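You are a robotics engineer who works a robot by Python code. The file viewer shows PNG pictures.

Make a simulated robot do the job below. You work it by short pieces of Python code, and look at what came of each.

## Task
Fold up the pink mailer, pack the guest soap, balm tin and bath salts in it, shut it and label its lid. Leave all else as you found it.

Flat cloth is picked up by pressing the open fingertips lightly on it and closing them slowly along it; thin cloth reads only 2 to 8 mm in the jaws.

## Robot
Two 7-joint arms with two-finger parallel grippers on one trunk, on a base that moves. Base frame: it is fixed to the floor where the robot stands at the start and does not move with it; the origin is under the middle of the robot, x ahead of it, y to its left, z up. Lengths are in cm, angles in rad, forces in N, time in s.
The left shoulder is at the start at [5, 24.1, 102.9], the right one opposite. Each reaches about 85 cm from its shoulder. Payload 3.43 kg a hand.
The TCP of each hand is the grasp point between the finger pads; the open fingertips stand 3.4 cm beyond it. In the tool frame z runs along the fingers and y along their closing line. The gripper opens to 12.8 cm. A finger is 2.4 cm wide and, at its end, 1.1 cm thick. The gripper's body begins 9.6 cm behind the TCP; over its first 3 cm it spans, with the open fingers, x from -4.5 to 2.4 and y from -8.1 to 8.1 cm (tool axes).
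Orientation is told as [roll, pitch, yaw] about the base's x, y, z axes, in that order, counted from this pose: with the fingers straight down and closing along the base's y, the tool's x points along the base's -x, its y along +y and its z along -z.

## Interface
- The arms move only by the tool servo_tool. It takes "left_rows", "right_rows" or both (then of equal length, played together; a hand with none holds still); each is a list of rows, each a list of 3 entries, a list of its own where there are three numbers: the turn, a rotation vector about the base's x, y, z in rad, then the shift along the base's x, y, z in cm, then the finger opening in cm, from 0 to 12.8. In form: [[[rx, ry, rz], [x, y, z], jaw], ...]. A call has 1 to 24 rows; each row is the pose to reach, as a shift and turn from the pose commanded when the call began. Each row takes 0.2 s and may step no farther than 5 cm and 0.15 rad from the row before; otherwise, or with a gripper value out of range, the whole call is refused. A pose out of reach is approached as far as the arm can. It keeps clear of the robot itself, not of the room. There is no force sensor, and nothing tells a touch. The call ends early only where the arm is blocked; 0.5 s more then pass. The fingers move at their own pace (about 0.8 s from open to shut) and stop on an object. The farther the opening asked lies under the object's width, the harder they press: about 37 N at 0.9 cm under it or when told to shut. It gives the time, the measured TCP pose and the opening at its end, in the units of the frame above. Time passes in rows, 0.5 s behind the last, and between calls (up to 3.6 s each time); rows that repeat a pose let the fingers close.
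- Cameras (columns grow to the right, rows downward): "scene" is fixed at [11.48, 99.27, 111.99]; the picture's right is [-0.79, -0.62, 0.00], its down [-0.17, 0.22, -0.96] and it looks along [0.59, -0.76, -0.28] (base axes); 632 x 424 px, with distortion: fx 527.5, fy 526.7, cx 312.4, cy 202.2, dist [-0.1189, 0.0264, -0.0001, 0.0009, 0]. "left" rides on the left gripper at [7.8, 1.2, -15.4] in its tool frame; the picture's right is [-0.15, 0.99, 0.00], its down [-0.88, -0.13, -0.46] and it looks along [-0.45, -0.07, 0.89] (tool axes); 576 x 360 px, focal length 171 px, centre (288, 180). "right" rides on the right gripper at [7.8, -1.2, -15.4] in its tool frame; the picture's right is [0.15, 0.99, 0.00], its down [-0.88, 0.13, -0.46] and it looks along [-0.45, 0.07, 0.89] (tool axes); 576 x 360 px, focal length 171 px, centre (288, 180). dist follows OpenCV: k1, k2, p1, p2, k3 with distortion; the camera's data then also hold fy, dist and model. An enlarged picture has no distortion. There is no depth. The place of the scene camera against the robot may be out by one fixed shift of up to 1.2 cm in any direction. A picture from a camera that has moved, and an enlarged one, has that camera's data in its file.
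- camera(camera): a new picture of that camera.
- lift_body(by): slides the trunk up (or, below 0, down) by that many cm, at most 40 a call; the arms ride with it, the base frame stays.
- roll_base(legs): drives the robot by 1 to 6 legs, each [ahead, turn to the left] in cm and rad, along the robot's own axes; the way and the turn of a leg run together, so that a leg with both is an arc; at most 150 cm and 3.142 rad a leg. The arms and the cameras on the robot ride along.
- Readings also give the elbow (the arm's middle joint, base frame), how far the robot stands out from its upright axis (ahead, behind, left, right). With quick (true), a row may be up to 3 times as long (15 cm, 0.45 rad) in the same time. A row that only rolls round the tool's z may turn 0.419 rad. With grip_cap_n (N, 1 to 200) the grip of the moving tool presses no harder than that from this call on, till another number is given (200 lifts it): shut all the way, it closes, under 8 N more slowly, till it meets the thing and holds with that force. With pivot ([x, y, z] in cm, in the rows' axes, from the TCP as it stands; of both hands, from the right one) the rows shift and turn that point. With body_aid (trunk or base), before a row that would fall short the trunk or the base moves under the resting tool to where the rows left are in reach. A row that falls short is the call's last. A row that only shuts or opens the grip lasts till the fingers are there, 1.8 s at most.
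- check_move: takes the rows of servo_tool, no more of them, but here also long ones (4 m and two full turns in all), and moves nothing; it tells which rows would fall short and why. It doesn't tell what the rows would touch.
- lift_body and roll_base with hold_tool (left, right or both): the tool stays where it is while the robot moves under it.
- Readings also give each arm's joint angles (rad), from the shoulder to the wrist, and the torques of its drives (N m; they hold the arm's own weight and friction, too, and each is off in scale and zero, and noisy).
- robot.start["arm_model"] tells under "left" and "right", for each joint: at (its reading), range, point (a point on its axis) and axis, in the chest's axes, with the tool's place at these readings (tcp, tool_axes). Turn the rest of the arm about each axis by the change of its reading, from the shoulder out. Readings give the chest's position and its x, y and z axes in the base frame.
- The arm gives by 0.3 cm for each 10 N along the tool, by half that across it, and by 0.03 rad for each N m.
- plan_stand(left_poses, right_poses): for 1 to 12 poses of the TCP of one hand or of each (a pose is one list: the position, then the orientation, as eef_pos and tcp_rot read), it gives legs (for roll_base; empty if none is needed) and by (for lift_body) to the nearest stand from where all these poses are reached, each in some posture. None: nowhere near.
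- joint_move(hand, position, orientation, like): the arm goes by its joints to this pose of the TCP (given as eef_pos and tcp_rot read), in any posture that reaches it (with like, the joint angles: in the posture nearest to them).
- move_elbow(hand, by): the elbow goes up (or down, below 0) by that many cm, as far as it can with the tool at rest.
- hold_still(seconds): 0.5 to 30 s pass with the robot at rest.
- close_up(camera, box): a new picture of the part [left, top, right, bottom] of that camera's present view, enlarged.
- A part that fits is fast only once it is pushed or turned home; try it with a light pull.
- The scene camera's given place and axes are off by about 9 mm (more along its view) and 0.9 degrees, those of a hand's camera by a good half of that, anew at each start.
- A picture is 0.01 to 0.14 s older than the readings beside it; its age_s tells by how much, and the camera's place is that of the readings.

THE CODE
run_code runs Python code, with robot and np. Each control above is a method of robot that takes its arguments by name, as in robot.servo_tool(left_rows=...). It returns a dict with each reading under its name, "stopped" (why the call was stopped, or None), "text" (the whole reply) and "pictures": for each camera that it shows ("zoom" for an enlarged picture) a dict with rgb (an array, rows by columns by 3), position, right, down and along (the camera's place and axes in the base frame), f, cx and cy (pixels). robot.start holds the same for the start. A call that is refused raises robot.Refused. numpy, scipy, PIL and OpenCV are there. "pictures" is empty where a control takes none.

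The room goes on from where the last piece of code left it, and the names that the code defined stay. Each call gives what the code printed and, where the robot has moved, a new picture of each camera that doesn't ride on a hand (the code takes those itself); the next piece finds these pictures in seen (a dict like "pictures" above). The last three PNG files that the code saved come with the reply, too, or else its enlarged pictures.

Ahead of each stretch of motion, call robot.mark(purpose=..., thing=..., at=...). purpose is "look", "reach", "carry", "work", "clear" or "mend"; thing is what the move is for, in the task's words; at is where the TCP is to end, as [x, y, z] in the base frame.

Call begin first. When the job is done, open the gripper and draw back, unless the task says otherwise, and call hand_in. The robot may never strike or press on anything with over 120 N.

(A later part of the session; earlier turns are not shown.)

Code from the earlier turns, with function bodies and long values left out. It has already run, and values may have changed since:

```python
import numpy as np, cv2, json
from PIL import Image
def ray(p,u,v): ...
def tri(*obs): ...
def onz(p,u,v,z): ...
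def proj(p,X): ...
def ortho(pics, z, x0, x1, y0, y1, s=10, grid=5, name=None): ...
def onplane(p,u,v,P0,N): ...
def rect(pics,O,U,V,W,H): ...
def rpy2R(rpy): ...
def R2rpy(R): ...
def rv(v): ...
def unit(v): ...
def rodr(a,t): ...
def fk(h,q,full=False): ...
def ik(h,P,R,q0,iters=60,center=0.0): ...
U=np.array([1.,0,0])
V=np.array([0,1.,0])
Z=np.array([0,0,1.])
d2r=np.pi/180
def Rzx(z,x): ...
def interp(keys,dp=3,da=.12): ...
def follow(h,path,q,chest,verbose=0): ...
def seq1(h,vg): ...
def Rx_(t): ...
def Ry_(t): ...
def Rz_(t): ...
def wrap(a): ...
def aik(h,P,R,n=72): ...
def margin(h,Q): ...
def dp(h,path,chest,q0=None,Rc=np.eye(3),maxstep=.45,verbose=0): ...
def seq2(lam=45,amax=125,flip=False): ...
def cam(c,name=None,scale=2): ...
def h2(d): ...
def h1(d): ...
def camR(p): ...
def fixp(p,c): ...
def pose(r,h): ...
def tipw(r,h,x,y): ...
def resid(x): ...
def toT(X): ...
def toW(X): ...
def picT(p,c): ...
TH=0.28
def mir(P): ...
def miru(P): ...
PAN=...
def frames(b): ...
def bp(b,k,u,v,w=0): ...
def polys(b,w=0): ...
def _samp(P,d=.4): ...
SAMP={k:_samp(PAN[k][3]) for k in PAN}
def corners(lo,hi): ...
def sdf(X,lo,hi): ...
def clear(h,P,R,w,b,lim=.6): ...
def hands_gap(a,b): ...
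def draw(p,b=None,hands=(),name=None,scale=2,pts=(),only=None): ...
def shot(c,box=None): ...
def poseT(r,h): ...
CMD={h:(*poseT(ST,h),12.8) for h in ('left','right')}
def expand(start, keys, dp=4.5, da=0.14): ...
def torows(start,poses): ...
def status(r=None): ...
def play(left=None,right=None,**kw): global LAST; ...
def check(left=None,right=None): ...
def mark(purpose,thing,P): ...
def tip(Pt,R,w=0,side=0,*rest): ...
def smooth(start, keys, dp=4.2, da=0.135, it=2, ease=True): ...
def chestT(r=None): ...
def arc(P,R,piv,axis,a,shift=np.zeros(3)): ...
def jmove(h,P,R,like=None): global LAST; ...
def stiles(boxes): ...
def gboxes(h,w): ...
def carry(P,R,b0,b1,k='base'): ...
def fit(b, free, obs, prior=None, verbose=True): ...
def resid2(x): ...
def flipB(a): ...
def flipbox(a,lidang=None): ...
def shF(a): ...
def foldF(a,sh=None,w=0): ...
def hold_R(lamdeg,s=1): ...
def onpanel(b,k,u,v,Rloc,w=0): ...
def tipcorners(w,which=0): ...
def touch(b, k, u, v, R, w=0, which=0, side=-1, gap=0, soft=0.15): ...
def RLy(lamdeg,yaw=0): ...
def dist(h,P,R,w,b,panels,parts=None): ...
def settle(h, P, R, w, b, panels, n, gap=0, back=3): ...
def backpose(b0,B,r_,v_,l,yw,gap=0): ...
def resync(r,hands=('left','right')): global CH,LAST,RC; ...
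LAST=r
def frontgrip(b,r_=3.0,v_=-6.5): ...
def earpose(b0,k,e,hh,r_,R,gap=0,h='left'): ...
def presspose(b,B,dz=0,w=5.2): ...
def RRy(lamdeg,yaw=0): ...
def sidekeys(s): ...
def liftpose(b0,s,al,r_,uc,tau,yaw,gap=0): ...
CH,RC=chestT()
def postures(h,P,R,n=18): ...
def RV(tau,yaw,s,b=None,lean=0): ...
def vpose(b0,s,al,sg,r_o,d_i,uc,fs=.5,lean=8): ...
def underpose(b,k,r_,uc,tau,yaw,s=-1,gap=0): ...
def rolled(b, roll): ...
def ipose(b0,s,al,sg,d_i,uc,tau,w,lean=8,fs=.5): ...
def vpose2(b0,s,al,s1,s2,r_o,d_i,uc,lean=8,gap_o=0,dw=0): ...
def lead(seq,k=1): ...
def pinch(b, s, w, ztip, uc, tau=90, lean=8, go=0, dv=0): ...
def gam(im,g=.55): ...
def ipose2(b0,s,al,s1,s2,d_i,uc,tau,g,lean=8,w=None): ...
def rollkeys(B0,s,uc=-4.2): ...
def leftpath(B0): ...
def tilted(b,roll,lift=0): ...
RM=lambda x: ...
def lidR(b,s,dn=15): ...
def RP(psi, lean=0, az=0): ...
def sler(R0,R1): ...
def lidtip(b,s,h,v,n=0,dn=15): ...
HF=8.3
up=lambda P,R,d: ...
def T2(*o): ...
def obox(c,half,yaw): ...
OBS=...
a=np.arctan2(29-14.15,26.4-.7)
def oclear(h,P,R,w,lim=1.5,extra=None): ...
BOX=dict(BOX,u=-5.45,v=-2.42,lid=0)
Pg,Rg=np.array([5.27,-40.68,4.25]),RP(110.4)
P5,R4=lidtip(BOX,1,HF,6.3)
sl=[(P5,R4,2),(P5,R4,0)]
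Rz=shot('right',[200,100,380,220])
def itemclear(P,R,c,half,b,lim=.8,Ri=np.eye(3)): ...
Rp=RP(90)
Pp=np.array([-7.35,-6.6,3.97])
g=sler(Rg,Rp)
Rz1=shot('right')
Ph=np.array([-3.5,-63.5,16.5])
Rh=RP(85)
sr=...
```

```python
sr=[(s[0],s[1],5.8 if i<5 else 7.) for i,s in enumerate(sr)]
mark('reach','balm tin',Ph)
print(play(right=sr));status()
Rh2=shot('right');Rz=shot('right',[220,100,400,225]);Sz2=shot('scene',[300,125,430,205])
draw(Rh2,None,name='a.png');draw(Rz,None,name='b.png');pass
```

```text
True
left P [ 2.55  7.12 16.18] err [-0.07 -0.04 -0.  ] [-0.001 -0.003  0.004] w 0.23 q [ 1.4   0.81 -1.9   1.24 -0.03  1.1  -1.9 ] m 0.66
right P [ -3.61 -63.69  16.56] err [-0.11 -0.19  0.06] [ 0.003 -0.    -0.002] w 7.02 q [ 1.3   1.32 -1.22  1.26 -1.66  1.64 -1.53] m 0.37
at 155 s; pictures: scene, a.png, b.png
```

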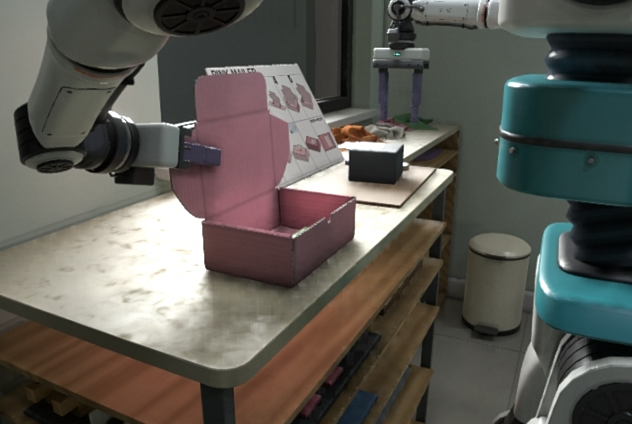

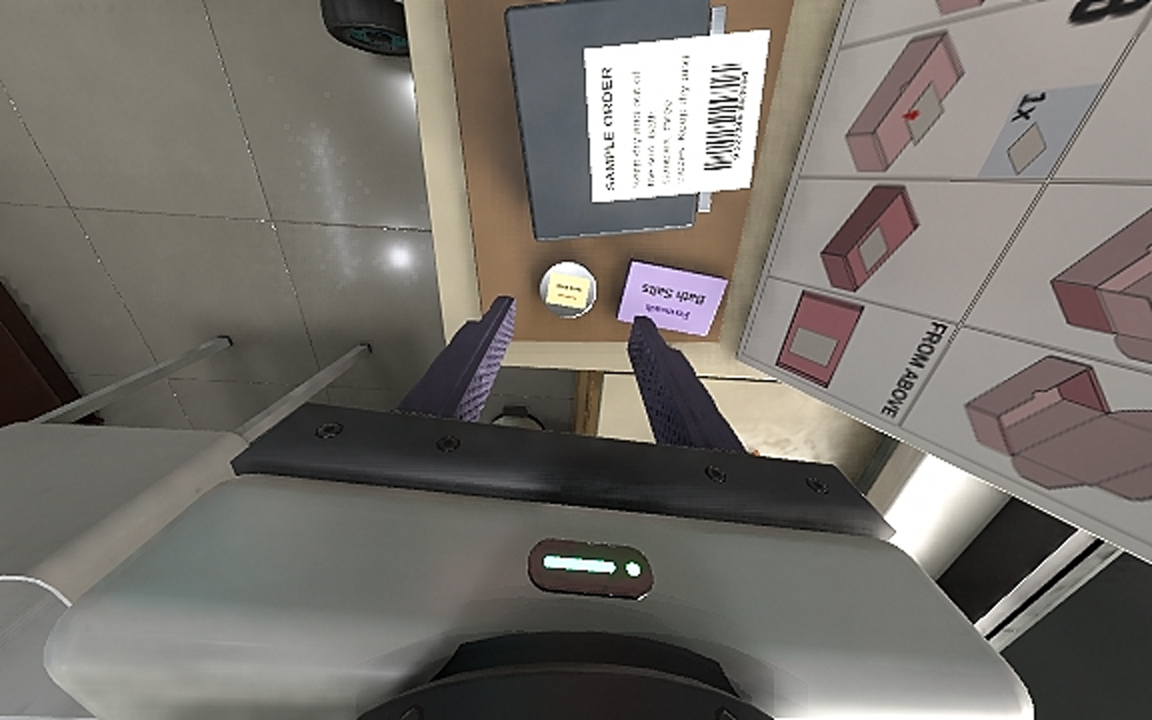

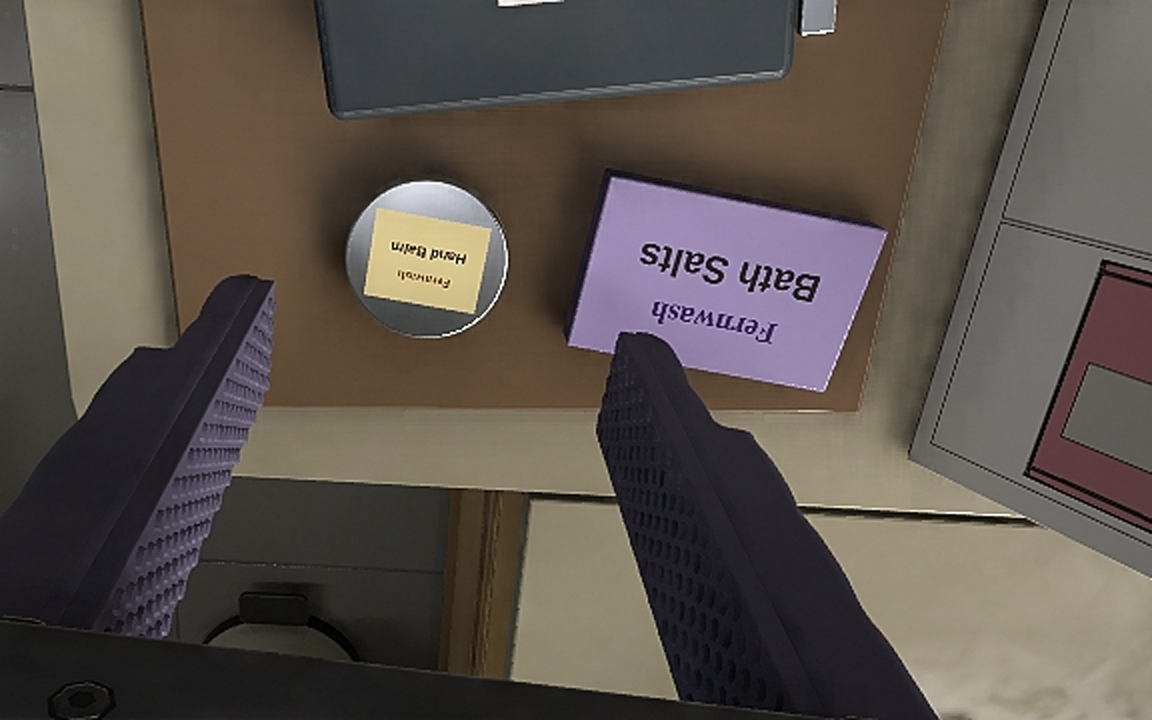

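```python
Bz=shot('right',[370,0,500,210]);Lb=shot('right',[240,0,400,125])
def onzz(p,pts,z):return np.array([onz(p,(x+.5)/2,(y+.5)/2,z) for x,y in pts])
print('salts corner tri',T2((Rz,886,232),(Sz2,435,381)))
for z in (2.0,2.2):
    C=onzz(Rz,[(612,177),(886,232),(825,391),(570,344)],z);print(z,C.round(2),C.mean(0).round(2),np.linalg.norm(C-np.roll(C,1,0),axis=1).round(2))
d=(C[1]-C[0]+C[2]-C[3]);print('yaw',np.degrees(np.arctan2(d[1],d[0])))
for z in (2.1,2.4):
    C=onzz(Rz,[(346,258),(509,259),(428,180),(428,338)],z);print('tin',z,C.round(2),C.mean(0).round(2))
print('disp',onzz(Rh2,[(504,12),(535,240),(696,226)],8.06).round(2))
C=onzz(Rh2,[(584,48),(769,30),(750,188),(592,202)],8.15);print('label',C.round(2),np.linalg.norm(C-np.roll(C,1,0),axis=1).round(2))
# board plane, rectified
O=np.array([14.18,-29.55,.78]);ey=unit(np.array([29,-29.5,26.45])-O);ex=np.array([0,-1.,0])
s=45;xs=np.arange(14,43,1/s);ys=np.arange(15,0,-1/s);Xg,Yg=np.meshgrid(xs,ys)
Pw=O+Xg.reshape(-1,1)*ex+Yg.reshape(-1,1)*ey;uv=proj(Bz,Pw).reshape(*Xg.shape,2).astype(np.float32)-.5
Image.fromarray(cv2.remap(Bz['rgb'].astype(np.uint8),uv[...,0],uv[...,1],cv2.INTER_CUBIC)).save('a.png');draw(Lb,None,name='b.png');draw(Sz2,None,name='c.png');pass
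```

```text
salts corner tri (array([ 10.3 , -62.83,   1.9 ]), [0.08, 0.08])
2.0 [[  1.4  -61.69   2.  ]
 [ 10.17 -62.83   2.  ]
 [  9.54 -68.25   2.  ]
 [  0.76 -67.11   2.  ]] [  5.47 -64.97   2.  ] [5.46 8.85 5.46 8.85]
2.2 [[  1.36 -61.65   2.2 ]
 [ 10.08 -62.78   2.2 ]
 [  9.45 -68.17   2.2 ]
 [  0.73 -67.04   2.2 ]] [  5.41 -64.91   2.2 ] [5.43 8.79 5.43 8.8 ]
yaw -7.397191943567068
tin 2.1 [[ -6.63 -64.66   2.1 ]
 [ -1.51 -64.38   2.1 ]
 [ -4.18 -62.1    2.1 ]
 [ -3.91 -67.15   2.1 ]] [ -4.06 -64.57   2.1 ]
tin 2.4 [[ -6.6  -64.58   2.4 ]
 [ -1.53 -64.3    2.4 ]
 [ -4.18 -62.05   2.4 ]
 [ -3.91 -67.05   2.4 ]] [ -4.06 -64.49   2.4 ]
disp [[ -8.25 -48.18   8.06]
 [ -6.51 -59.6    8.06]
 [  4.28 -58.03   8.06]]
label [[ -3.91 -49.39   8.15]
 [  5.98 -48.01   8.15]
 [  7.2  -55.56   8.15]
 [ -2.82 -57.     8.15]] [ 7.69  9.99  7.64 10.12]
at 155 s; pictures: a.png, b.png, c.png
```

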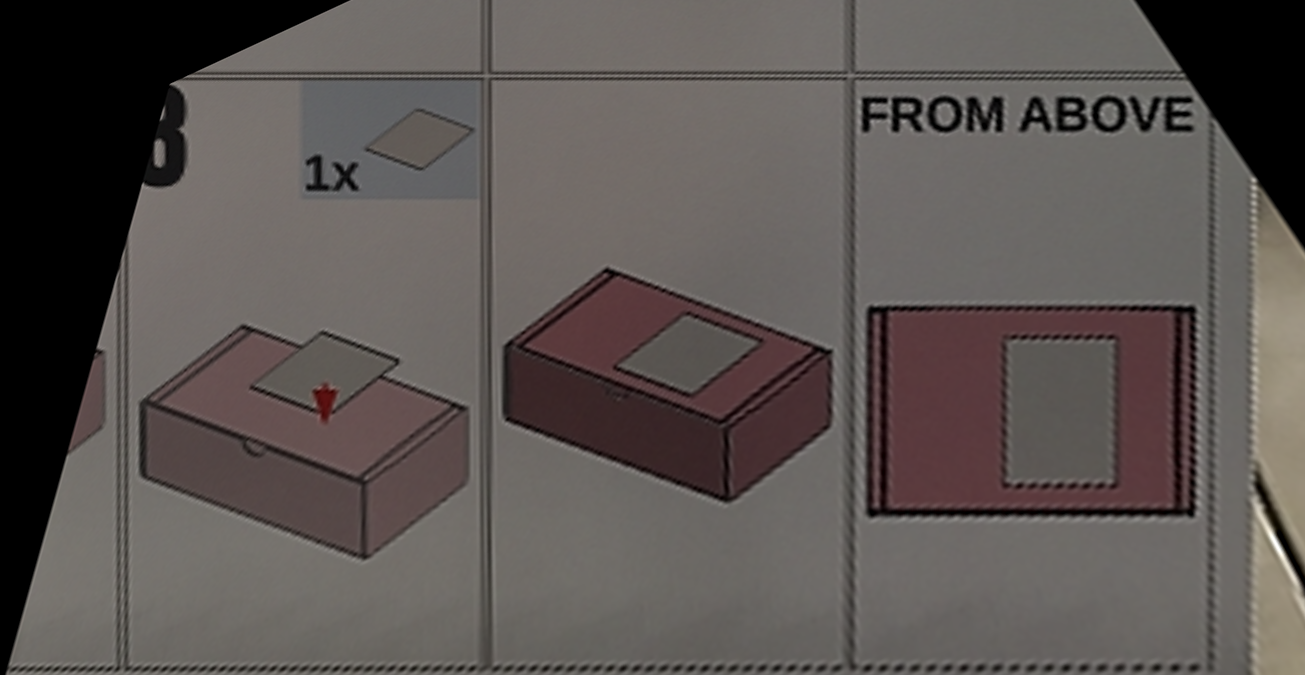

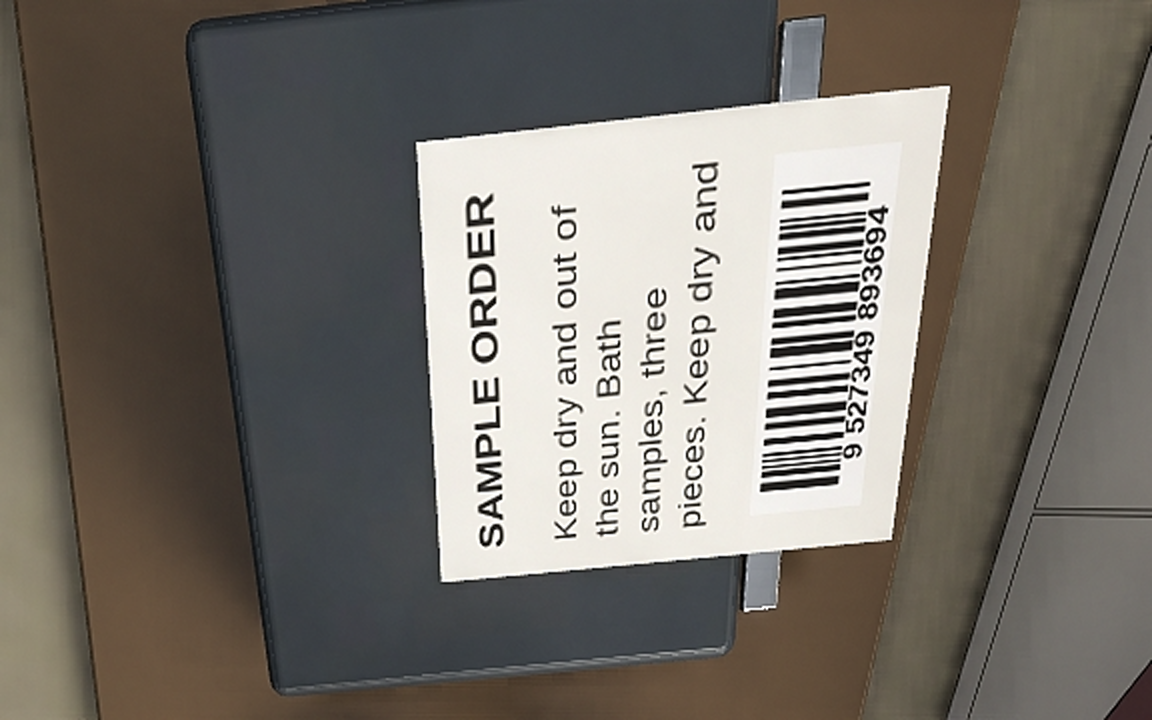

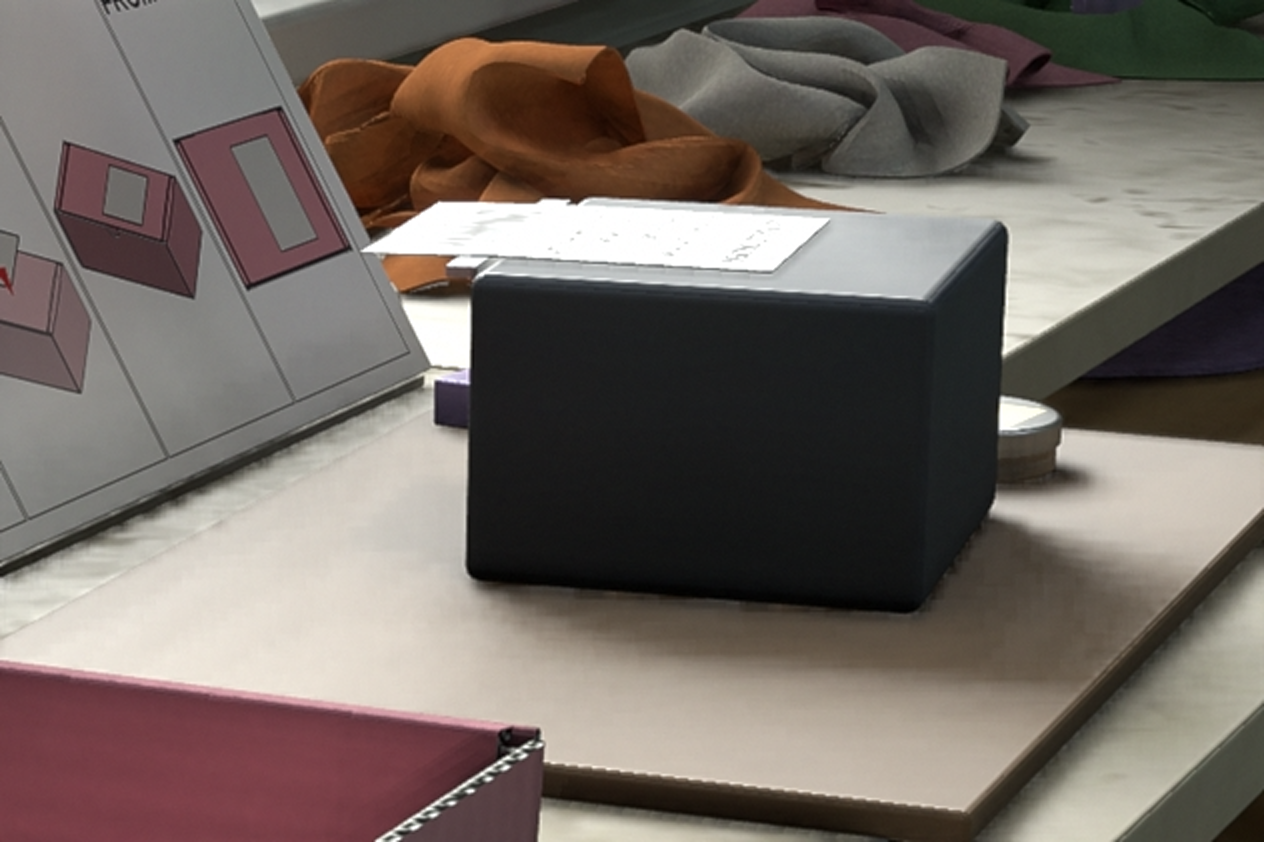

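```python
print(np.round(robot.start['arm_model']['right']['range'],2))
OBS['disp']=obox((-1.97,-53.1,4.3),(5.48,5.8,3.8),8.6);OBS['label']=obox((1.61,-52.5,8.15),(5.03,3.83,.1),8.1)
TIN=np.array([-4.06,-64.53,1.45]);SALT=np.array([5.48,-65.0,1.25])
EX={'salts':obox(SALT,(4.43,2.73,.65),-7.4)}
def ptip(c,R,zt):
    # fingertips' lowest corner at height zt, pads centred on c
    low=abs(R[2,0])*1.2;Pt=np.array([c[0],c[1],zt+low]);Pt[:2]+=R[:2,2]*(c[2]-Pt[2])/-R[2,2];return tip(Pt,R)
for name,P,R in [('tin pick',ptip(TIN,RP(83,8,-97),.85),RP(83,8,-97)),('tin place',ptip((-1.95,-6.6,1.13),RP(175,8,-5),.53),RP(175,8,-5)),('salts near',ptip(SALT,RP(172.6,15,-7.4),.8),RP(172.6,15,-7.4)),('salts far',ptip(SALT,RP(-7.4,15,-7.4),.8),RP(-7.4,15,-7.4))]:
    print(name,P.round(2),oclear('right',P,R,6.5,1.5,EX),clear('right',P,R,5.8,BOX,1.5))
    S=expand(CMD['right'],[(P,R,6.5)]);print(dp('right',[CMD['right'][:2]]+[s[:2] for s in S],CH,np.array(LAST['right_joint angles']),RC)[0],dp('right',[CMD['right'][:2]]+[s[:2] for s in S],CH,np.array(LAST['right_joint angles']),RC)[1][-1].round(2) if dp('right',[CMD['right'][:2]]+[s[:2] for s in S],CH,np.array(LAST['right_joint angles']),RC)[1] is not None else None)
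```

```text
[[-1.15  2.97]
 [-0.4   2.57]
 [-2.57  2.57]
 [ 0.03  2.51]
 [-2.86  2.86]
 [-2.01  2.01]
 [-3.    3.  ]]
tin pick [ -4.01 -64.12   4.38] {'f+:tray': 0.25, 'f+:salts': 0.73, 'f-:tray': 0.25} {'f+:table': 0.85, 'f-:table': 0.85}
('ok', 0.38, 1.0) [ 1.08  1.26 -1.32  1.27 -1.79  1.34 -1.39]
tin place [-2.36 -6.56  4.06] {} {'f+:base': 0.25, 'f-:base': 0.27, 'body:lid': 1.17, 'F-:sR': 1.31, 'F-:iR': 1.29, 'f+:table': 0.53, 'f-:table': 0.53}
('ok', 0.38, 2.0) [ 1.37  0.21 -1.73  1.53 -1.91  1.35 -1.65]
salts near [  4.64 -64.89   4.39] {'f+:tray': 0.2, 'f+:salts': 0.52, 'f-:tray': 0.2, 'f-:salts': 0.52} {'f+:table': 0.8, 'f-:table': 0.8}
('break', 12) None
salts far [  4.64 -64.89   4.39] {'f+:tray': 0.2, 'f+:salts': 0.52, 'f-:tray': 0.2, 'f-:salts': 0.52} {'f+:table': 0.8, 'f-:table': 0.8}
('ok', 0.38, 1.7) [ 1.03  1.15 -1.19  1.01 -1.69  1.1  -0.01]
at 155 s; pictures: none, as the robot has not moved
```

```python
Rg=RP(83);Pg=ptip(TIN,Rg,.85)
sr=smooth(CMD['right'],[(Pg+Z*6,Rg,6.6),(Pg,Rg,6.6)],dp=3.6,it=1);sr=[(s[0],s[1],6.6) for s in sr]
for s in sr:print(s[0].round(1),oclear('right',*s,1.5,EX))
mark('reach','balm tin',Pg)
print(play(right=sr));print(play(right=[(Pg,Rg,0)],grip_cap_n=15));status()
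Rz=shot('right',[200,100,440,230]);draw(Rz,None,name='a.png')
print('soap in box',onzz(Rz1,[(539,255),(627,266),(604,388),(527,381)],1.9).round(2)-np.array([BOX['u'],BOX['v'],0]))
```

```text
[ -3.7 -63.8  14.7] {}
[ -3.9 -64.3  11.6] {}
[ -4.  -64.5   8.6] {}
[ -4.1 -64.5   5.5] {'f+:tray': 1.48, 'f+:salts': 0.71, 'f-:tray': 1.48}
[ -4.1 -64.5   4.2] {'f+:tray': 0.25, 'f+:salts': 0.68, 'f-:tray': 0.25}
True
True
left P [ 2.55  7.13 16.18] err [-0.07 -0.03 -0.  ] [-0.001 -0.003  0.004] w 0.23 q [ 1.4   0.81 -1.9   1.24 -0.03  1.1  -1.9 ] m 0.66
right P [ -4.17 -64.64   4.21] err [-0.11 -0.11 -0.04] [0.003 0.002 0.001] w 5.05 q [ 1.06  1.26 -1.28  1.15 -1.62  1.33 -1.56] m 0.68
soap in box [[-4.21 -0.15  1.9 ]
 [ 0.36 -0.02  1.9 ]
 [ 0.57 -7.51  1.9 ]
 [-4.18 -7.72  1.9 ]]
at 158 s; pictures: scene, a.png
```

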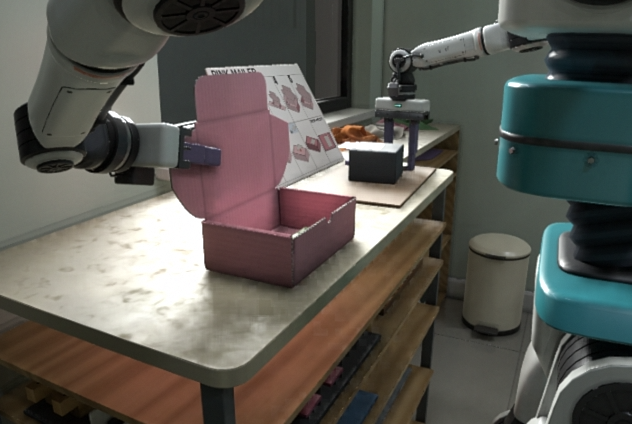

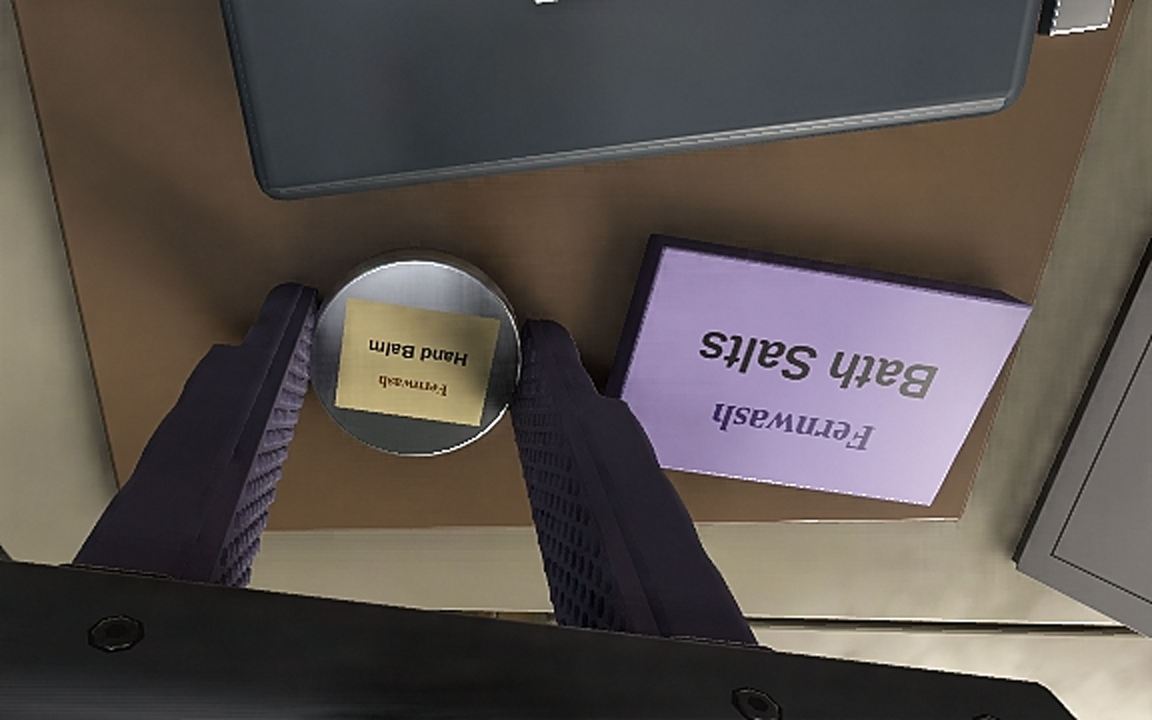

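```python
C=onzz(Rz,[(664,247),(1032,307),(932,505)],1.9);print('salts',C.round(2),((C[0]+C[2])/2).round(2))
Rp=RP(90);Pp=np.array([BOX['u']-2.1,BOX['v']+3.6,3.97]);g=sler(Rg,Rp)
sr=smooth(CMD['right'],[(Pg+np.array([-.2,-.2,10.5]),Rg,0),(np.array([-6,-45,15]),g(.4),0),(np.array([-7.5,-15,14]),g(.9),0),(Pp+np.array([0,-.8,9.3]),Rp,0),(Pp+Z*4,Rp,0),(Pp,Rp,0)],dp=4.2,it=1)
sr=sr[:-1]+expand(sr[-2],[sr[-1]+(2,)])
for s in sr:print(s[0].round(1),oclear('right',s[0],s[1],5.05),clear('right',s[0],s[1],5.05,BOX,1),itemclear(s[0],s[1],np.array([0,0,2.8]),np.array([2.55,2.55,.85]),BOX),round(float(sdf(((s[0]-Z*3.65+np.array([[0,2.55,0],[0,-2.55,0]]))-OBS['disp'][0])@OBS['disp'][2],-OBS['disp'][1],OBS['disp'][1]).min()),1),hands_gap(CMD['left'],s[:2]+(5.,)))
check(right=sr)
```

```text
salts [[  1.52 -61.84   1.9 ]
 [ 10.37 -62.99   1.9 ]
 [  9.74 -68.47   1.9 ]] [  5.63 -65.16   1.9 ]
[ -4.1 -64.6   6.7] {} {} {} 2.7 58.3
[ -4.2 -64.6  10.9] {} {} {} 2.8 58.9
[ -4.4 -63.2  14.4] {} {} {} 3.0 58.2
[ -4.8 -59.1  14.8] {} {} {} 3.1 54.4
[ -5.1 -55.   14.9] {} {} {} 3.1 50.4
[ -5.5 -50.8  14.9] {} {} {} 3.2 46.5
[ -5.8 -46.7  15. ] {} {} {} 3.2 42.7
[ -6.1 -42.6  14.9] {} {} {} 4.2 38.8
[ -6.3 -38.4  14.8] {} {} {} 7.5 35.0
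[ -6.5 -34.3  14.6] {} {} {} 11.3 31.3
[ -6.7 -30.1  14.5] {} {} {} 15.3 27.7
[ -6.9 -26.   14.4] {} {} {} 19.4 24.2
[ -7.2 -21.9  14.2] {} {} {} 23.5 21.1
[ -7.4 -17.7  14.1] {} {} {} 27.6 18.3
[ -7.5 -13.6  13.9] {} {} {} 31.7 16.1
[-7.5 -9.4 13.7] {} {} {} 35.7 12.7
[-7.5 -5.3 13.5] {} {} {} 39.8 9.1
[-7.5 -1.2 13.1] {} {} {} 43.9 6.1
[-7.5  0.9  9.8] {} {} {} 45.9 3.3
[-7.6  1.2  5.6] {} {'F-:F': 0.81} {} 46.2 1.7
[-7.6  1.2  4.8] {} {'F-:F': 0.78} {} 46.2 1.7
[-7.6  1.2  4. ] {} {'f+:base': 0.29, 'f-:base': 0.29, 'F-:F': 0.76, 'f+:table': 0.57, 'f-:table': 0.57} {'base': 0.04} 46.2 1.7
right 22 rows: every row is in reach
at 158 s; pictures: scene
```

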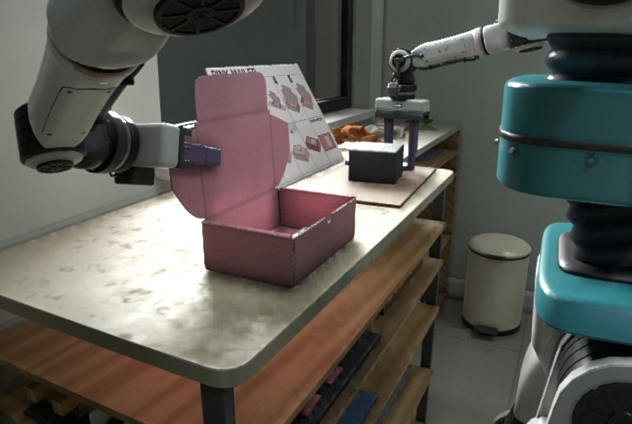

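```python
mark('carry','balm tin',Pp)
print(play(right=sr));status()
print(play(right=[(Pp,Rp,5.8)],grip_cap_n=200))
Rz1=shot('right');draw(Rz1,BOX,name='a.png',only=['base','iL','iR'])
SALT=np.array([5.55,-65.07,1.25]);EX={'salts':obox(SALT,(4.43,2.73,.65),-7.4)}
Rg=RP(82.6,15,-97.4);Pg=ptip(SALT,Rg,.78);g=sler(Rp,Rg)
sr=smooth(CMD['right'],[(Pp+Z*8.5,Rp,5.8),(np.array([-7.3,-20,15]),Rp,6),(np.array([0,-45,15.5]),g(.6),10.4),(Pg-Rg[:,2]*10.5,Rg,10.4),(Pg-Rg[:,2]*4,Rg,10.4),(Pg,Rg,10.4)],dp=4.5,it=1)
sr=[(s[0],s[1],5.8 if i<6 else 10.4) for i,s in enumerate(sr)]
for s in sr:print(s[0].round(1),oclear('right',*s,2,EX),clear('right',*s,BOX,1))
check(right=sr)
```

```text
True
left P [ 2.55  7.13 16.18] err [-0.07 -0.03 -0.  ] [-0.001 -0.003  0.004] w 0.23 q [ 1.41  0.82 -1.91  1.24 -0.03  1.1  -1.9 ] m 0.66
right P [-7.52  1.14  3.87] err [ 0.03 -0.04 -0.1 ] [ 0.005 -0.003 -0.004] w 5.05 q [ 1.22  0.   -1.54  1.39 -1.93  1.53 -0.16] m 0.40
True
[-7.5  1.2  6.6] {} {'f-:F': 0.82, 'F-:F': 0.58}
[-7.5  0.8 10.8] {} {}
[-7.5 -2.7 12.9] {} {}
[-7.5 -6.9 13.4] {} {}
[ -7.4 -11.2  14. ] {} {}
[ -7.3 -15.5  14.5] {} {}
[ -7.1 -19.8  14.9] {} {}
[ -6.1 -24.   15.1] {} {}
[ -4.9 -28.1  15.2] {} {}
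[ -3.7 -32.2  15.2] {} {}
[ -2.5 -36.4  15.3] {} {}
[ -1.3 -40.5  15.4] {} {}
[ -0.1 -44.6  15.4] {} {}
[  1.3 -48.7  15.3] {} {}
[  2.8 -52.7  15. ] {} {}
[  4.3 -56.8  14.8] {} {}
[  5.6 -60.7  13.9] {} {}
[  5.9 -62.7  10.2] {} {}
[  5.7 -63.8   6. ] {'f+:tray': 1.84, 'f+:salts': 0.94, 'f-:tray': 1.84, 'f-:salts': 0.94} {}
[  5.7 -64.2   4.4] {'f+:tray': 0.18, 'f+:salts': 0.77, 'f-:tray': 0.18, 'f-:salts': 0.77} {'f+:table': 0.78, 'f-:table': 0.78}
right 20 rows: every row is in reach
at 164 s; pictures: scene, a.png
```

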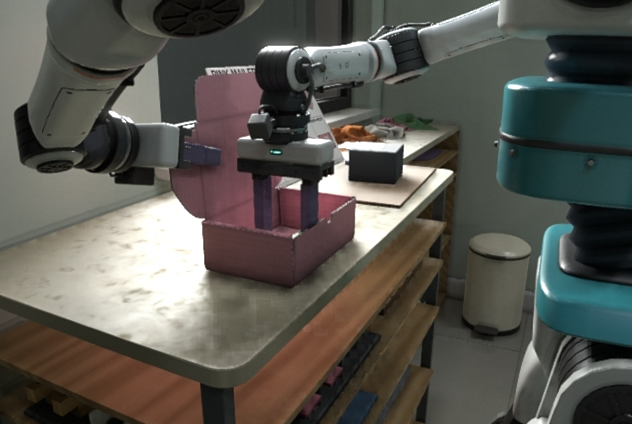

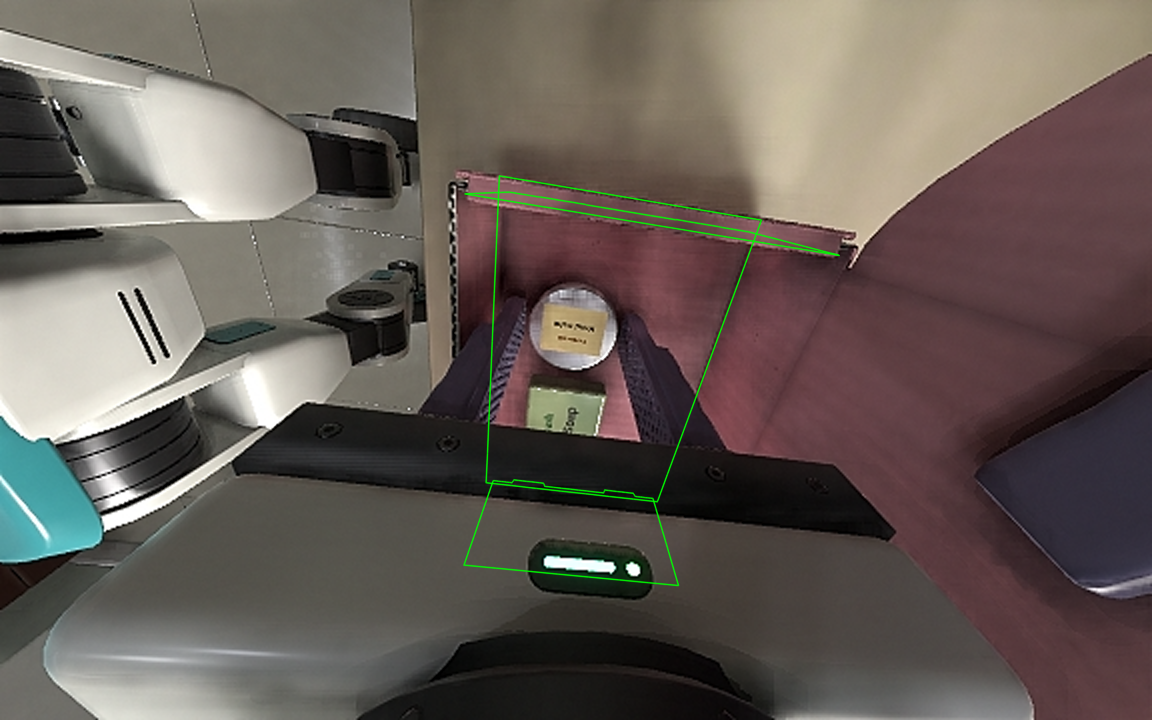

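```python
mark('reach','bath salts',Pg)
print(play(right=sr));print(play(right=[(Pg,Rg,0)],grip_cap_n=12));status()
Rz=shot('right',[190,90,400,230]);draw(Rz,None,name='a.png');Lb2=shot('right');draw(Lb2,None,name='b.png');pass
```

```text
True
True
left P [ 2.54  7.14 16.18] err [-0.08 -0.03 -0.  ] [-0.001 -0.003  0.005] w 0.23 q [ 1.4   0.81 -1.9   1.24 -0.03  1.1  -1.9 ] m 0.66
right P [  5.7  -64.19   4.42] err [0.04 0.05 0.05] [-0.001  0.001 -0.004] w 8.95 q [ 1.23  0.86 -1.36  0.73 -1.95  1.38 -1.51] m 0.63
at 169 s; pictures: scene, a.png, b.png
```

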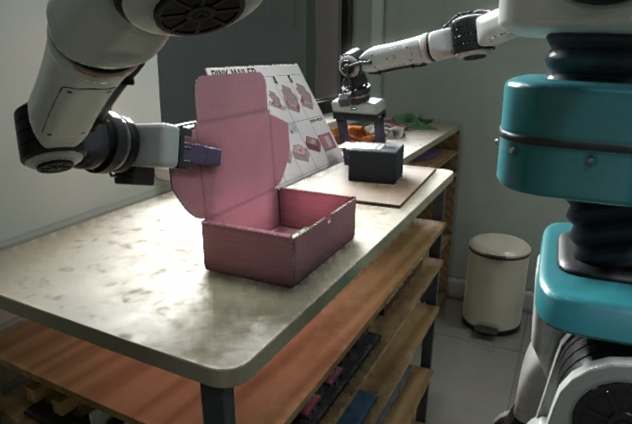

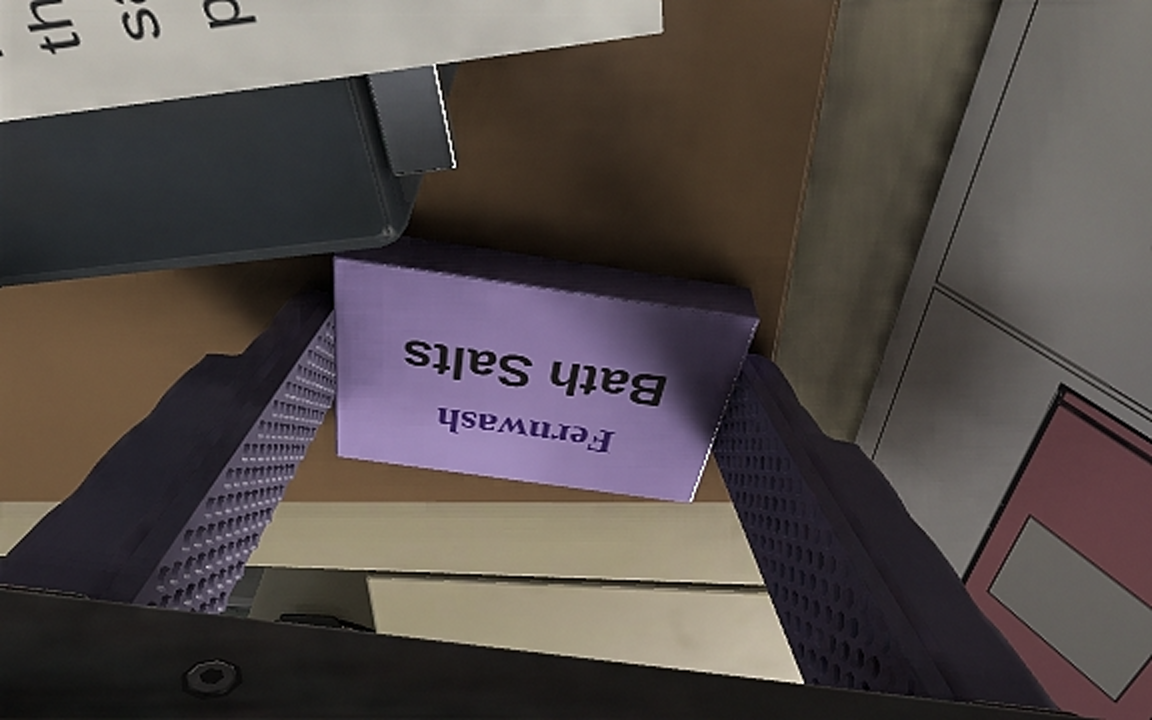

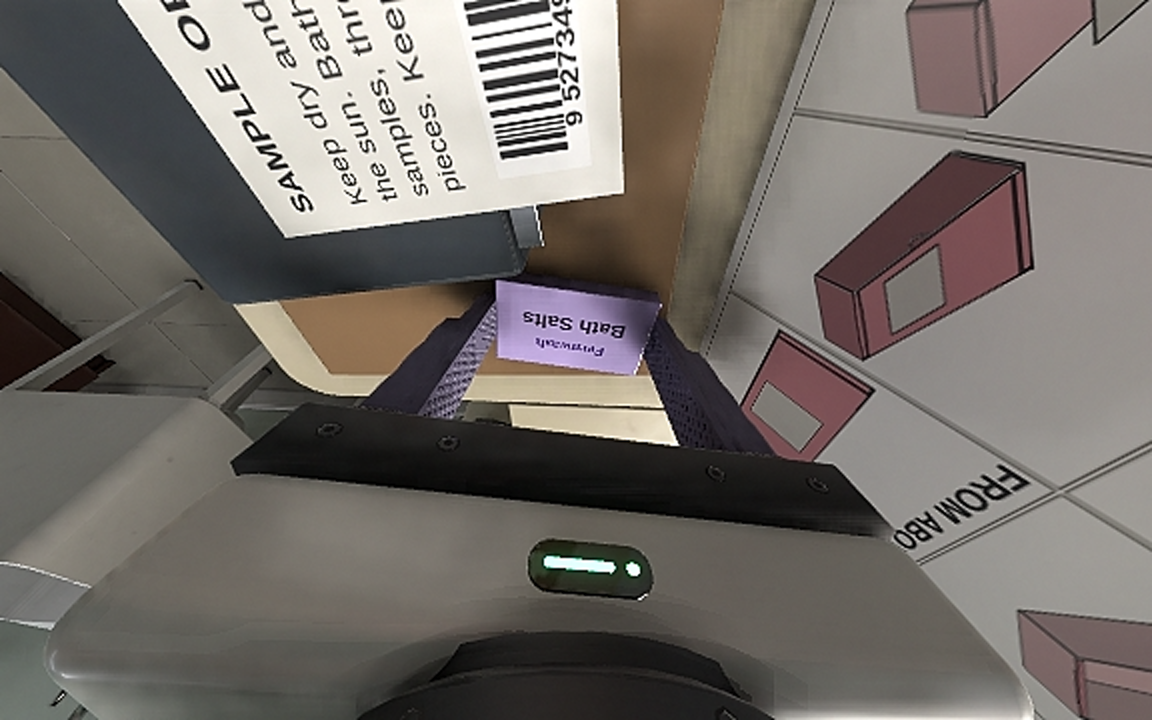

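```python
C=onzz(Rz,[(335,258),(758,319),(692,501),(338,455)],1.9);print(C.round(2),C.mean(0).round(2))
P,R=poseT(LAST,'right');cs=R.T@(np.array([*C.mean(0)[:2],1.25])-P);print('in tool',cs.round(2))
Ri=Rg.T@rv(Z*-7.4*d2r);half=np.array([4.47,2.73,.65])
print('tin in box',onzz(Rz1,[(530,326),(618,328),(574,283),(574,370)],2.0).mean(0).round(2)-np.array([BOX['u'],BOX['v'],0]))
Rp=RP(180,15,0);Cp=np.array([BOX['u']+3.68,BOX['v']-1.5,.28+.65+.03]);Pp=Cp-Rp@cs;Pp[2]=Pg[2]-.29;g=sler(Rg,Rp)
sr=smooth(CMD['right'],[(Pg+np.array([-.3,-.2,10.8]),Rg,0),(np.array([-1,-48,15.5]),g(.3),0),(np.array([-8,-24,15]),g(.8),0),(np.array([-7,-9,14]),Rp,0),(Pp+np.array([-.6,0,8.5]),Rp,0),(Pp+np.array([-.15,0,3]),Rp,0),(Pp,Rp,0)],dp=4.2,it=1)
sr=sr[:-1]+expand(sr[-2],[sr[-1]+(2,)])
for s in sr:
    X=(corners(-half,half)@Ri.T+cs)@s[1].T+s[0]
    print(s[0].round(1),oclear('right',s[0],s[1],8.95),clear('right',s[0],s[1],9.7,BOX,1),itemclear(s[0],s[1],cs,half,BOX,1.2,Ri),'low',X[:,2].min().round(1),round(float(sdf((X-OBS['disp'][0])@OBS['disp'][2],-OBS['disp'][1],OBS['disp'][1]).min()),1),hands_gap(CMD['left'],s[:2]+(9.7,)))
check(right=sr)
```

```text
[[  1.54 -61.75   1.9 ]
 [ 10.34 -62.87   1.9 ]
 [  9.67 -68.28   1.9 ]
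 [  0.85 -67.16   1.9 ]] [  5.6  -65.01   1.9 ]
in tool [0.02 0.01 3.28]
tin in box [-2.07  3.92  2.  ]
[  5.6 -64.3   6.8] {} {} {} low 3.0 3.3 53.1
[  5.5 -64.4  11. ] {} {} {} low 7.1 3.4 53.8
[  4.9 -63.3  14.7] {} {} {} low 10.9 3.7 53.7
[  3.5 -59.5  15.3] {} {} {} low 11.4 3.3 50.4
[  2.  -55.7  15.3] {} {} {} low 11.5 3.4 46.7
[  0.5 -51.9  15.4] {} {} {} low 11.6 3.5 43.4
[ -0.9 -48.   15.5] {} {} {} low 11.6 3.5 40.5
[ -2.1 -44.2  15.4] {} {} {} low 11.6 3.5 38.1
[ -3.2 -40.4  15.3] {} {} {} low 11.5 3.8 36.3
[ -4.3 -36.7  15.3] {} {} {} low 11.4 6.2 32.8
[ -5.4 -33.   15.2] {} {} {} low 11.4 9.6 29.4
[ -6.5 -29.2  15.1] {} {} {} low 11.3 13.2 26.5
[ -7.5 -25.4  15. ] {} {} {} low 11.2 17.1 23.8
[ -7.8 -21.3  14.8] {} {} {} low 11.0 21.2 20.1
[ -7.5 -17.2  14.5] {} {} {} low 10.7 25.3 16.2
[ -7.3 -13.1  14.3] {} {} {} low 10.5 29.5 12.6
[-6.6 -9.1 13.9] {} {} {} low 10.0 33.5 9.5
[-4.5 -5.7 12.9] {} {} {} low 9.1 36.6 5.9
[-3.  -4.   9.8] {} {} {} low 6.0 38.2 4.4
[-2.7 -3.9  5.7] {} {} {'B': 0.62} low 1.9 38.2 3.5
[-2.6 -3.9  4.9] {} {} {'base': 0.81, 'B': 0.52} low 1.1 38.2 3.6
[-2.6 -3.9  4.1] {} {'f+:base': 0.22, 'f-:base': 0.22, 'f+:table': 0.49, 'f-:table': 0.49} {'base': -0.02, 'B': 0.41} low 0.3 38.2 3.7
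right 22 rows: every row is in reach
at 169 s; pictures: scene
```

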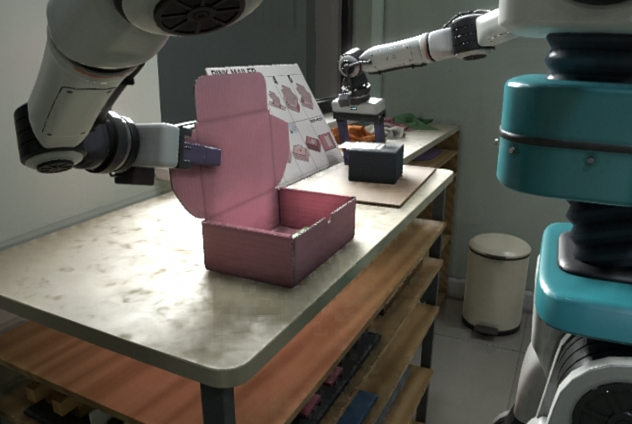

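```python
mark('carry','bath salts',Pp)
print(play(right=sr));status()
Rz=shot('right',[150,40,430,230]);draw(Rz,BOX,name='a.png',only=['base']);pass
```

```text
True
left P [ 2.55  7.12 16.18] err [-0.07 -0.04 -0.  ] [-0.001 -0.003  0.005] w 0.23 q [ 1.41  0.82 -1.91  1.25 -0.03  1.09 -1.89] m 0.66
right P [-2.65 -3.92  4.28] err [-0.06  0.01  0.2 ] [ 0.001 -0.001 -0.001] w 8.94 q [ 1.27  0.17 -1.63  1.59 -2.13  1.45 -1.65] m 0.56
at 174 s; pictures: scene, a.png
```

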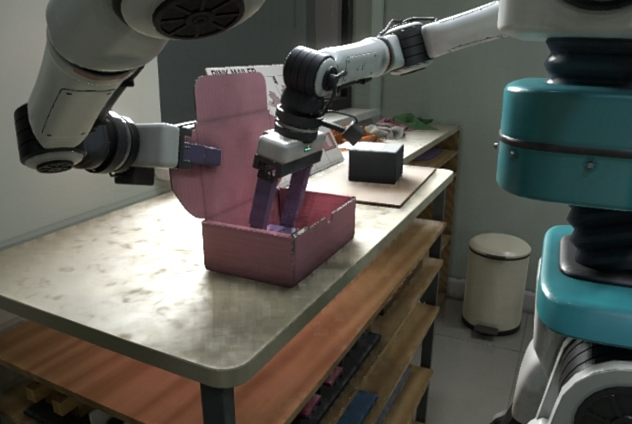

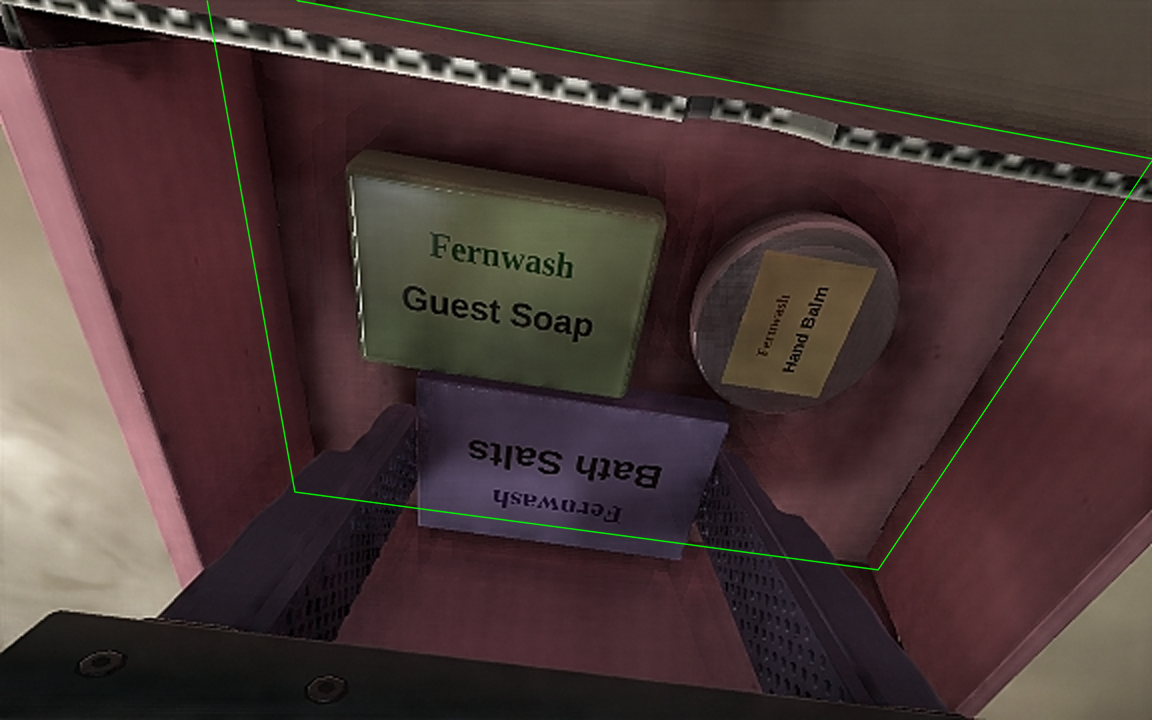

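```python
def flappose(b0,s,sg,rho,h=HF,dn=15,g=.4,w=None,gap=0):
    k='fL' if s>0 else 'fR';b=dict(b0,**{k:sg});R=lidR(b0,s,dn);Rl_,tl=frames(b0)['lid'];n=Rl_[:,2]
    which=1 if R[:,1]@n>0 else -1
    P=touch(b,k,13.85+h,s*(9.7+rho),R,0,which,gap=gap,soft=.25)       # closed-jaw TCP = the front pad's plane
    P=P+Rl_[:,0]*(13.85+h-((P+3.4*R[:,2]-tl)@Rl_[:,0]))
    if w is None:w=(P-tl)@n+TH/2+g
    return P-n*w/2,R,float(w),b
def flapkeys(b0,s):
    K=[flappose(b0,s,0,4.7,w=0,gap=.5)]
    for sg,rho,w,g in [(15,4.7,1,0),(32,4.65,2.4,0),(48,4.55,3.6,0),(64,4.4,None,.9),(80,4.2,None,.7),(96,4.0,None,.5),(112,3.9,None,.4),(128,3.9,None,.3),(143,3.9,None,.2),(157,3.9,None,.1),(169,3.9,None,0)]:
        K.append(flappose(b0,s,sg,rho,w=w,g=g))
    P,R=lidtip(b0,s,HF,9.7-3.95,.17);K.append((P,R,0.,dict(K[-1][3])))
    return K
K=flapkeys(BOX,-1)
for P,R,w,b in K:print(b['fR'],P.round(2),round(w,2),clear('right',P,R,w,b,.7),oclear('right',P,R,w,4),hands_gap(CMD['left'],(P,R,w)))
Pr,Rr,_=CMD['right'];P0,R0=K[0][:2];g=sler(Rr,R0);s0=(Pr,Rr,9.9)
Pb=P0-R0[:,2]*3.6+U*.6
sr=smooth(s0,[(Pr-Rr[:,2]*9,Rr,9.9),(np.array([-6.5,-13,16.5]),g(.35),6),(np.array([-2.5,-24,18]),g(.8),0),(Pb+np.array([-.8,-1.2,.2]),R0,0),(Pb,R0,0),(P0,R0,0)],it=1)
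for s in sr:print(s[0].round(1),round(s[2],1),clear('right',*s,BOX,1.2),oclear('right',*s,4))
S=sr+[k[:3] for k in K[1:]]
print(dp('right',[CMD['right'][:2]]+[s[:2] for s in S],CH,np.array(LAST['right_joint angles']),RC,verbose=4)[0]);check(right=S)
```

```text
0 [  4.36 -20.1   16.06] 0.0 {'f-:fR': 0.5} {} 20.1
15 [  3.19 -20.09  16.14] 1.0 {'f-:fR': 0.04} {} 20.1
32 [  2.63 -19.65  16.18] 2.4 {'f-:fR': 0.08} {} 19.6
48 [  2.25 -18.85  16.21] 3.6 {'f-:fR': 0.06} {} 18.8
64 [  1.7  -17.81  16.25] 3.92 {'f-:fR': 0.04} {} 17.8
80 [  1.37 -16.64  16.27] 4.18 {'f-:fR': 0.03} {} 16.6
96 [  1.16 -15.48  16.28] 4.22 {'f+:lid': 0.5, 'f+:fR': 0.5, 'f-:fR': 0.01} {} 15.5
112 [  1.13 -14.44  16.29] 4.08 {'f+:lid': 0.4, 'f+:fR': 0.4, 'f-:fR': 0.07} {} 14.4
128 [  1.27 -13.43  16.28] 3.59 {'f+:lid': 0.3, 'f+:fR': 0.3, 'f-:fR': 0.05} {} 13.4
143 [  1.54 -12.63  16.26] 2.84 {'f+:lid': 0.2, 'f+:fR': 0.2, 'f-:fR': 0.01} {} 12.6
157 [  1.89 -12.04  16.23] 1.95 {'f+:lid': 0.1, 'F+:lid': 0.38, 'f+:fR': 0.1, 'f-:fR': 0.01, 'F+:fR': 0.38} {} 12.0
169 [  2.23 -11.69  16.21] 1.07 {'f+:lid': -0.0, 'F+:lid': 0.04, 'f+:fR': -0.0, 'f-:fR': 0.02, 'F+:fR': 0.04} {} 11.7
169 [  2.45 -11.45  16.19] 0.0 {'f+:lid': -0.31, 'f-:lid': 0.03, 'F+:lid': -0.21, 'F-:lid': 0.03, 'f+:fR': -0.31, 'f-:fR': -0.66, 'F+:fR': -0.22, 'F-:fR': 0.03} {} 11.4
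[-3.2 -3.9  6.5] 9.9 {} {}
[-4.3 -4.  10.4] 9.9 {} {}
[-5.1 -5.1 13.2] 9.4 {} {}
[-5.4 -6.7 13.9] 8.7 {} {}
[-5.7 -8.3 14.6] 8.0 {} {}
[-6.  -9.9 15.2] 7.3 {} {}
[ -6.2 -11.5  15.9] 6.6 {} {}
[ -6.3 -13.1  16.4] 6.0 {} {}
[ -5.9 -14.6  16.7] 5.1 {} {}
[ -5.4 -16.1  16.9] 4.3 {} {}
[ -4.8 -17.6  17.1] 3.5 {} {}
[ -4.3 -19.1  17.3] 2.7 {} {}
[ -3.7 -20.6  17.5] 1.9 {} {}
[ -3.2 -22.1  17.7] 1.0 {} {}
[ -2.5 -23.5  17.9] 0.2 {} {}
[ -1.  -24.2  17.8] 0.0 {} {}
[  1.1 -24.4  17.6] 0.0 {} {}
[  3.2 -24.5  17.3] 0.0 {} {}
[  4.6 -21.7  16.5] 0.0 {'f-:fR': 0.7} {}
[  4.4 -20.1  16.1] 0.0 {'f-:fR': 0.5} {}
0 [ 1.26  0.16 -1.63  1.57 -2.15  1.44 -1.66] [ 34. -27. -10.]
4 [ 1.43  0.34 -1.51  1.79 -1.82  1.5  -1.52] [ 35. -33.  -4.]
8 [ 1.35  0.68 -1.36  1.83 -1.47  1.38 -1.51] [ 30. -42.  -5.]
12 [ 1.12  0.87 -1.13  1.65 -1.15  1.35 -1.59] [ 25. -47.  -9.]
16 [ 0.97  0.95 -1.04  1.4  -0.8   1.34 -1.62] [ 22. -48. -10.]
20 [ 0.88  0.75 -0.97  1.18 -0.72  1.26 -1.52] [ 24. -44. -14.]
24 [ 0.79  0.79 -0.9   1.36 -0.78  1.17 -1.45] [ 22. -45. -15.]
28 [ 0.78  0.72 -0.9   1.42 -0.86  1.08 -1.37] [ 23. -43. -16.]
32 [ 0.81  0.66 -0.92  1.37 -0.88  1.07 -1.36] [ 24. -42. -17.]
('ok', 0.46, 2.4)
right 32 rows: every row is in reach
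at 174 s; pictures: scene
```

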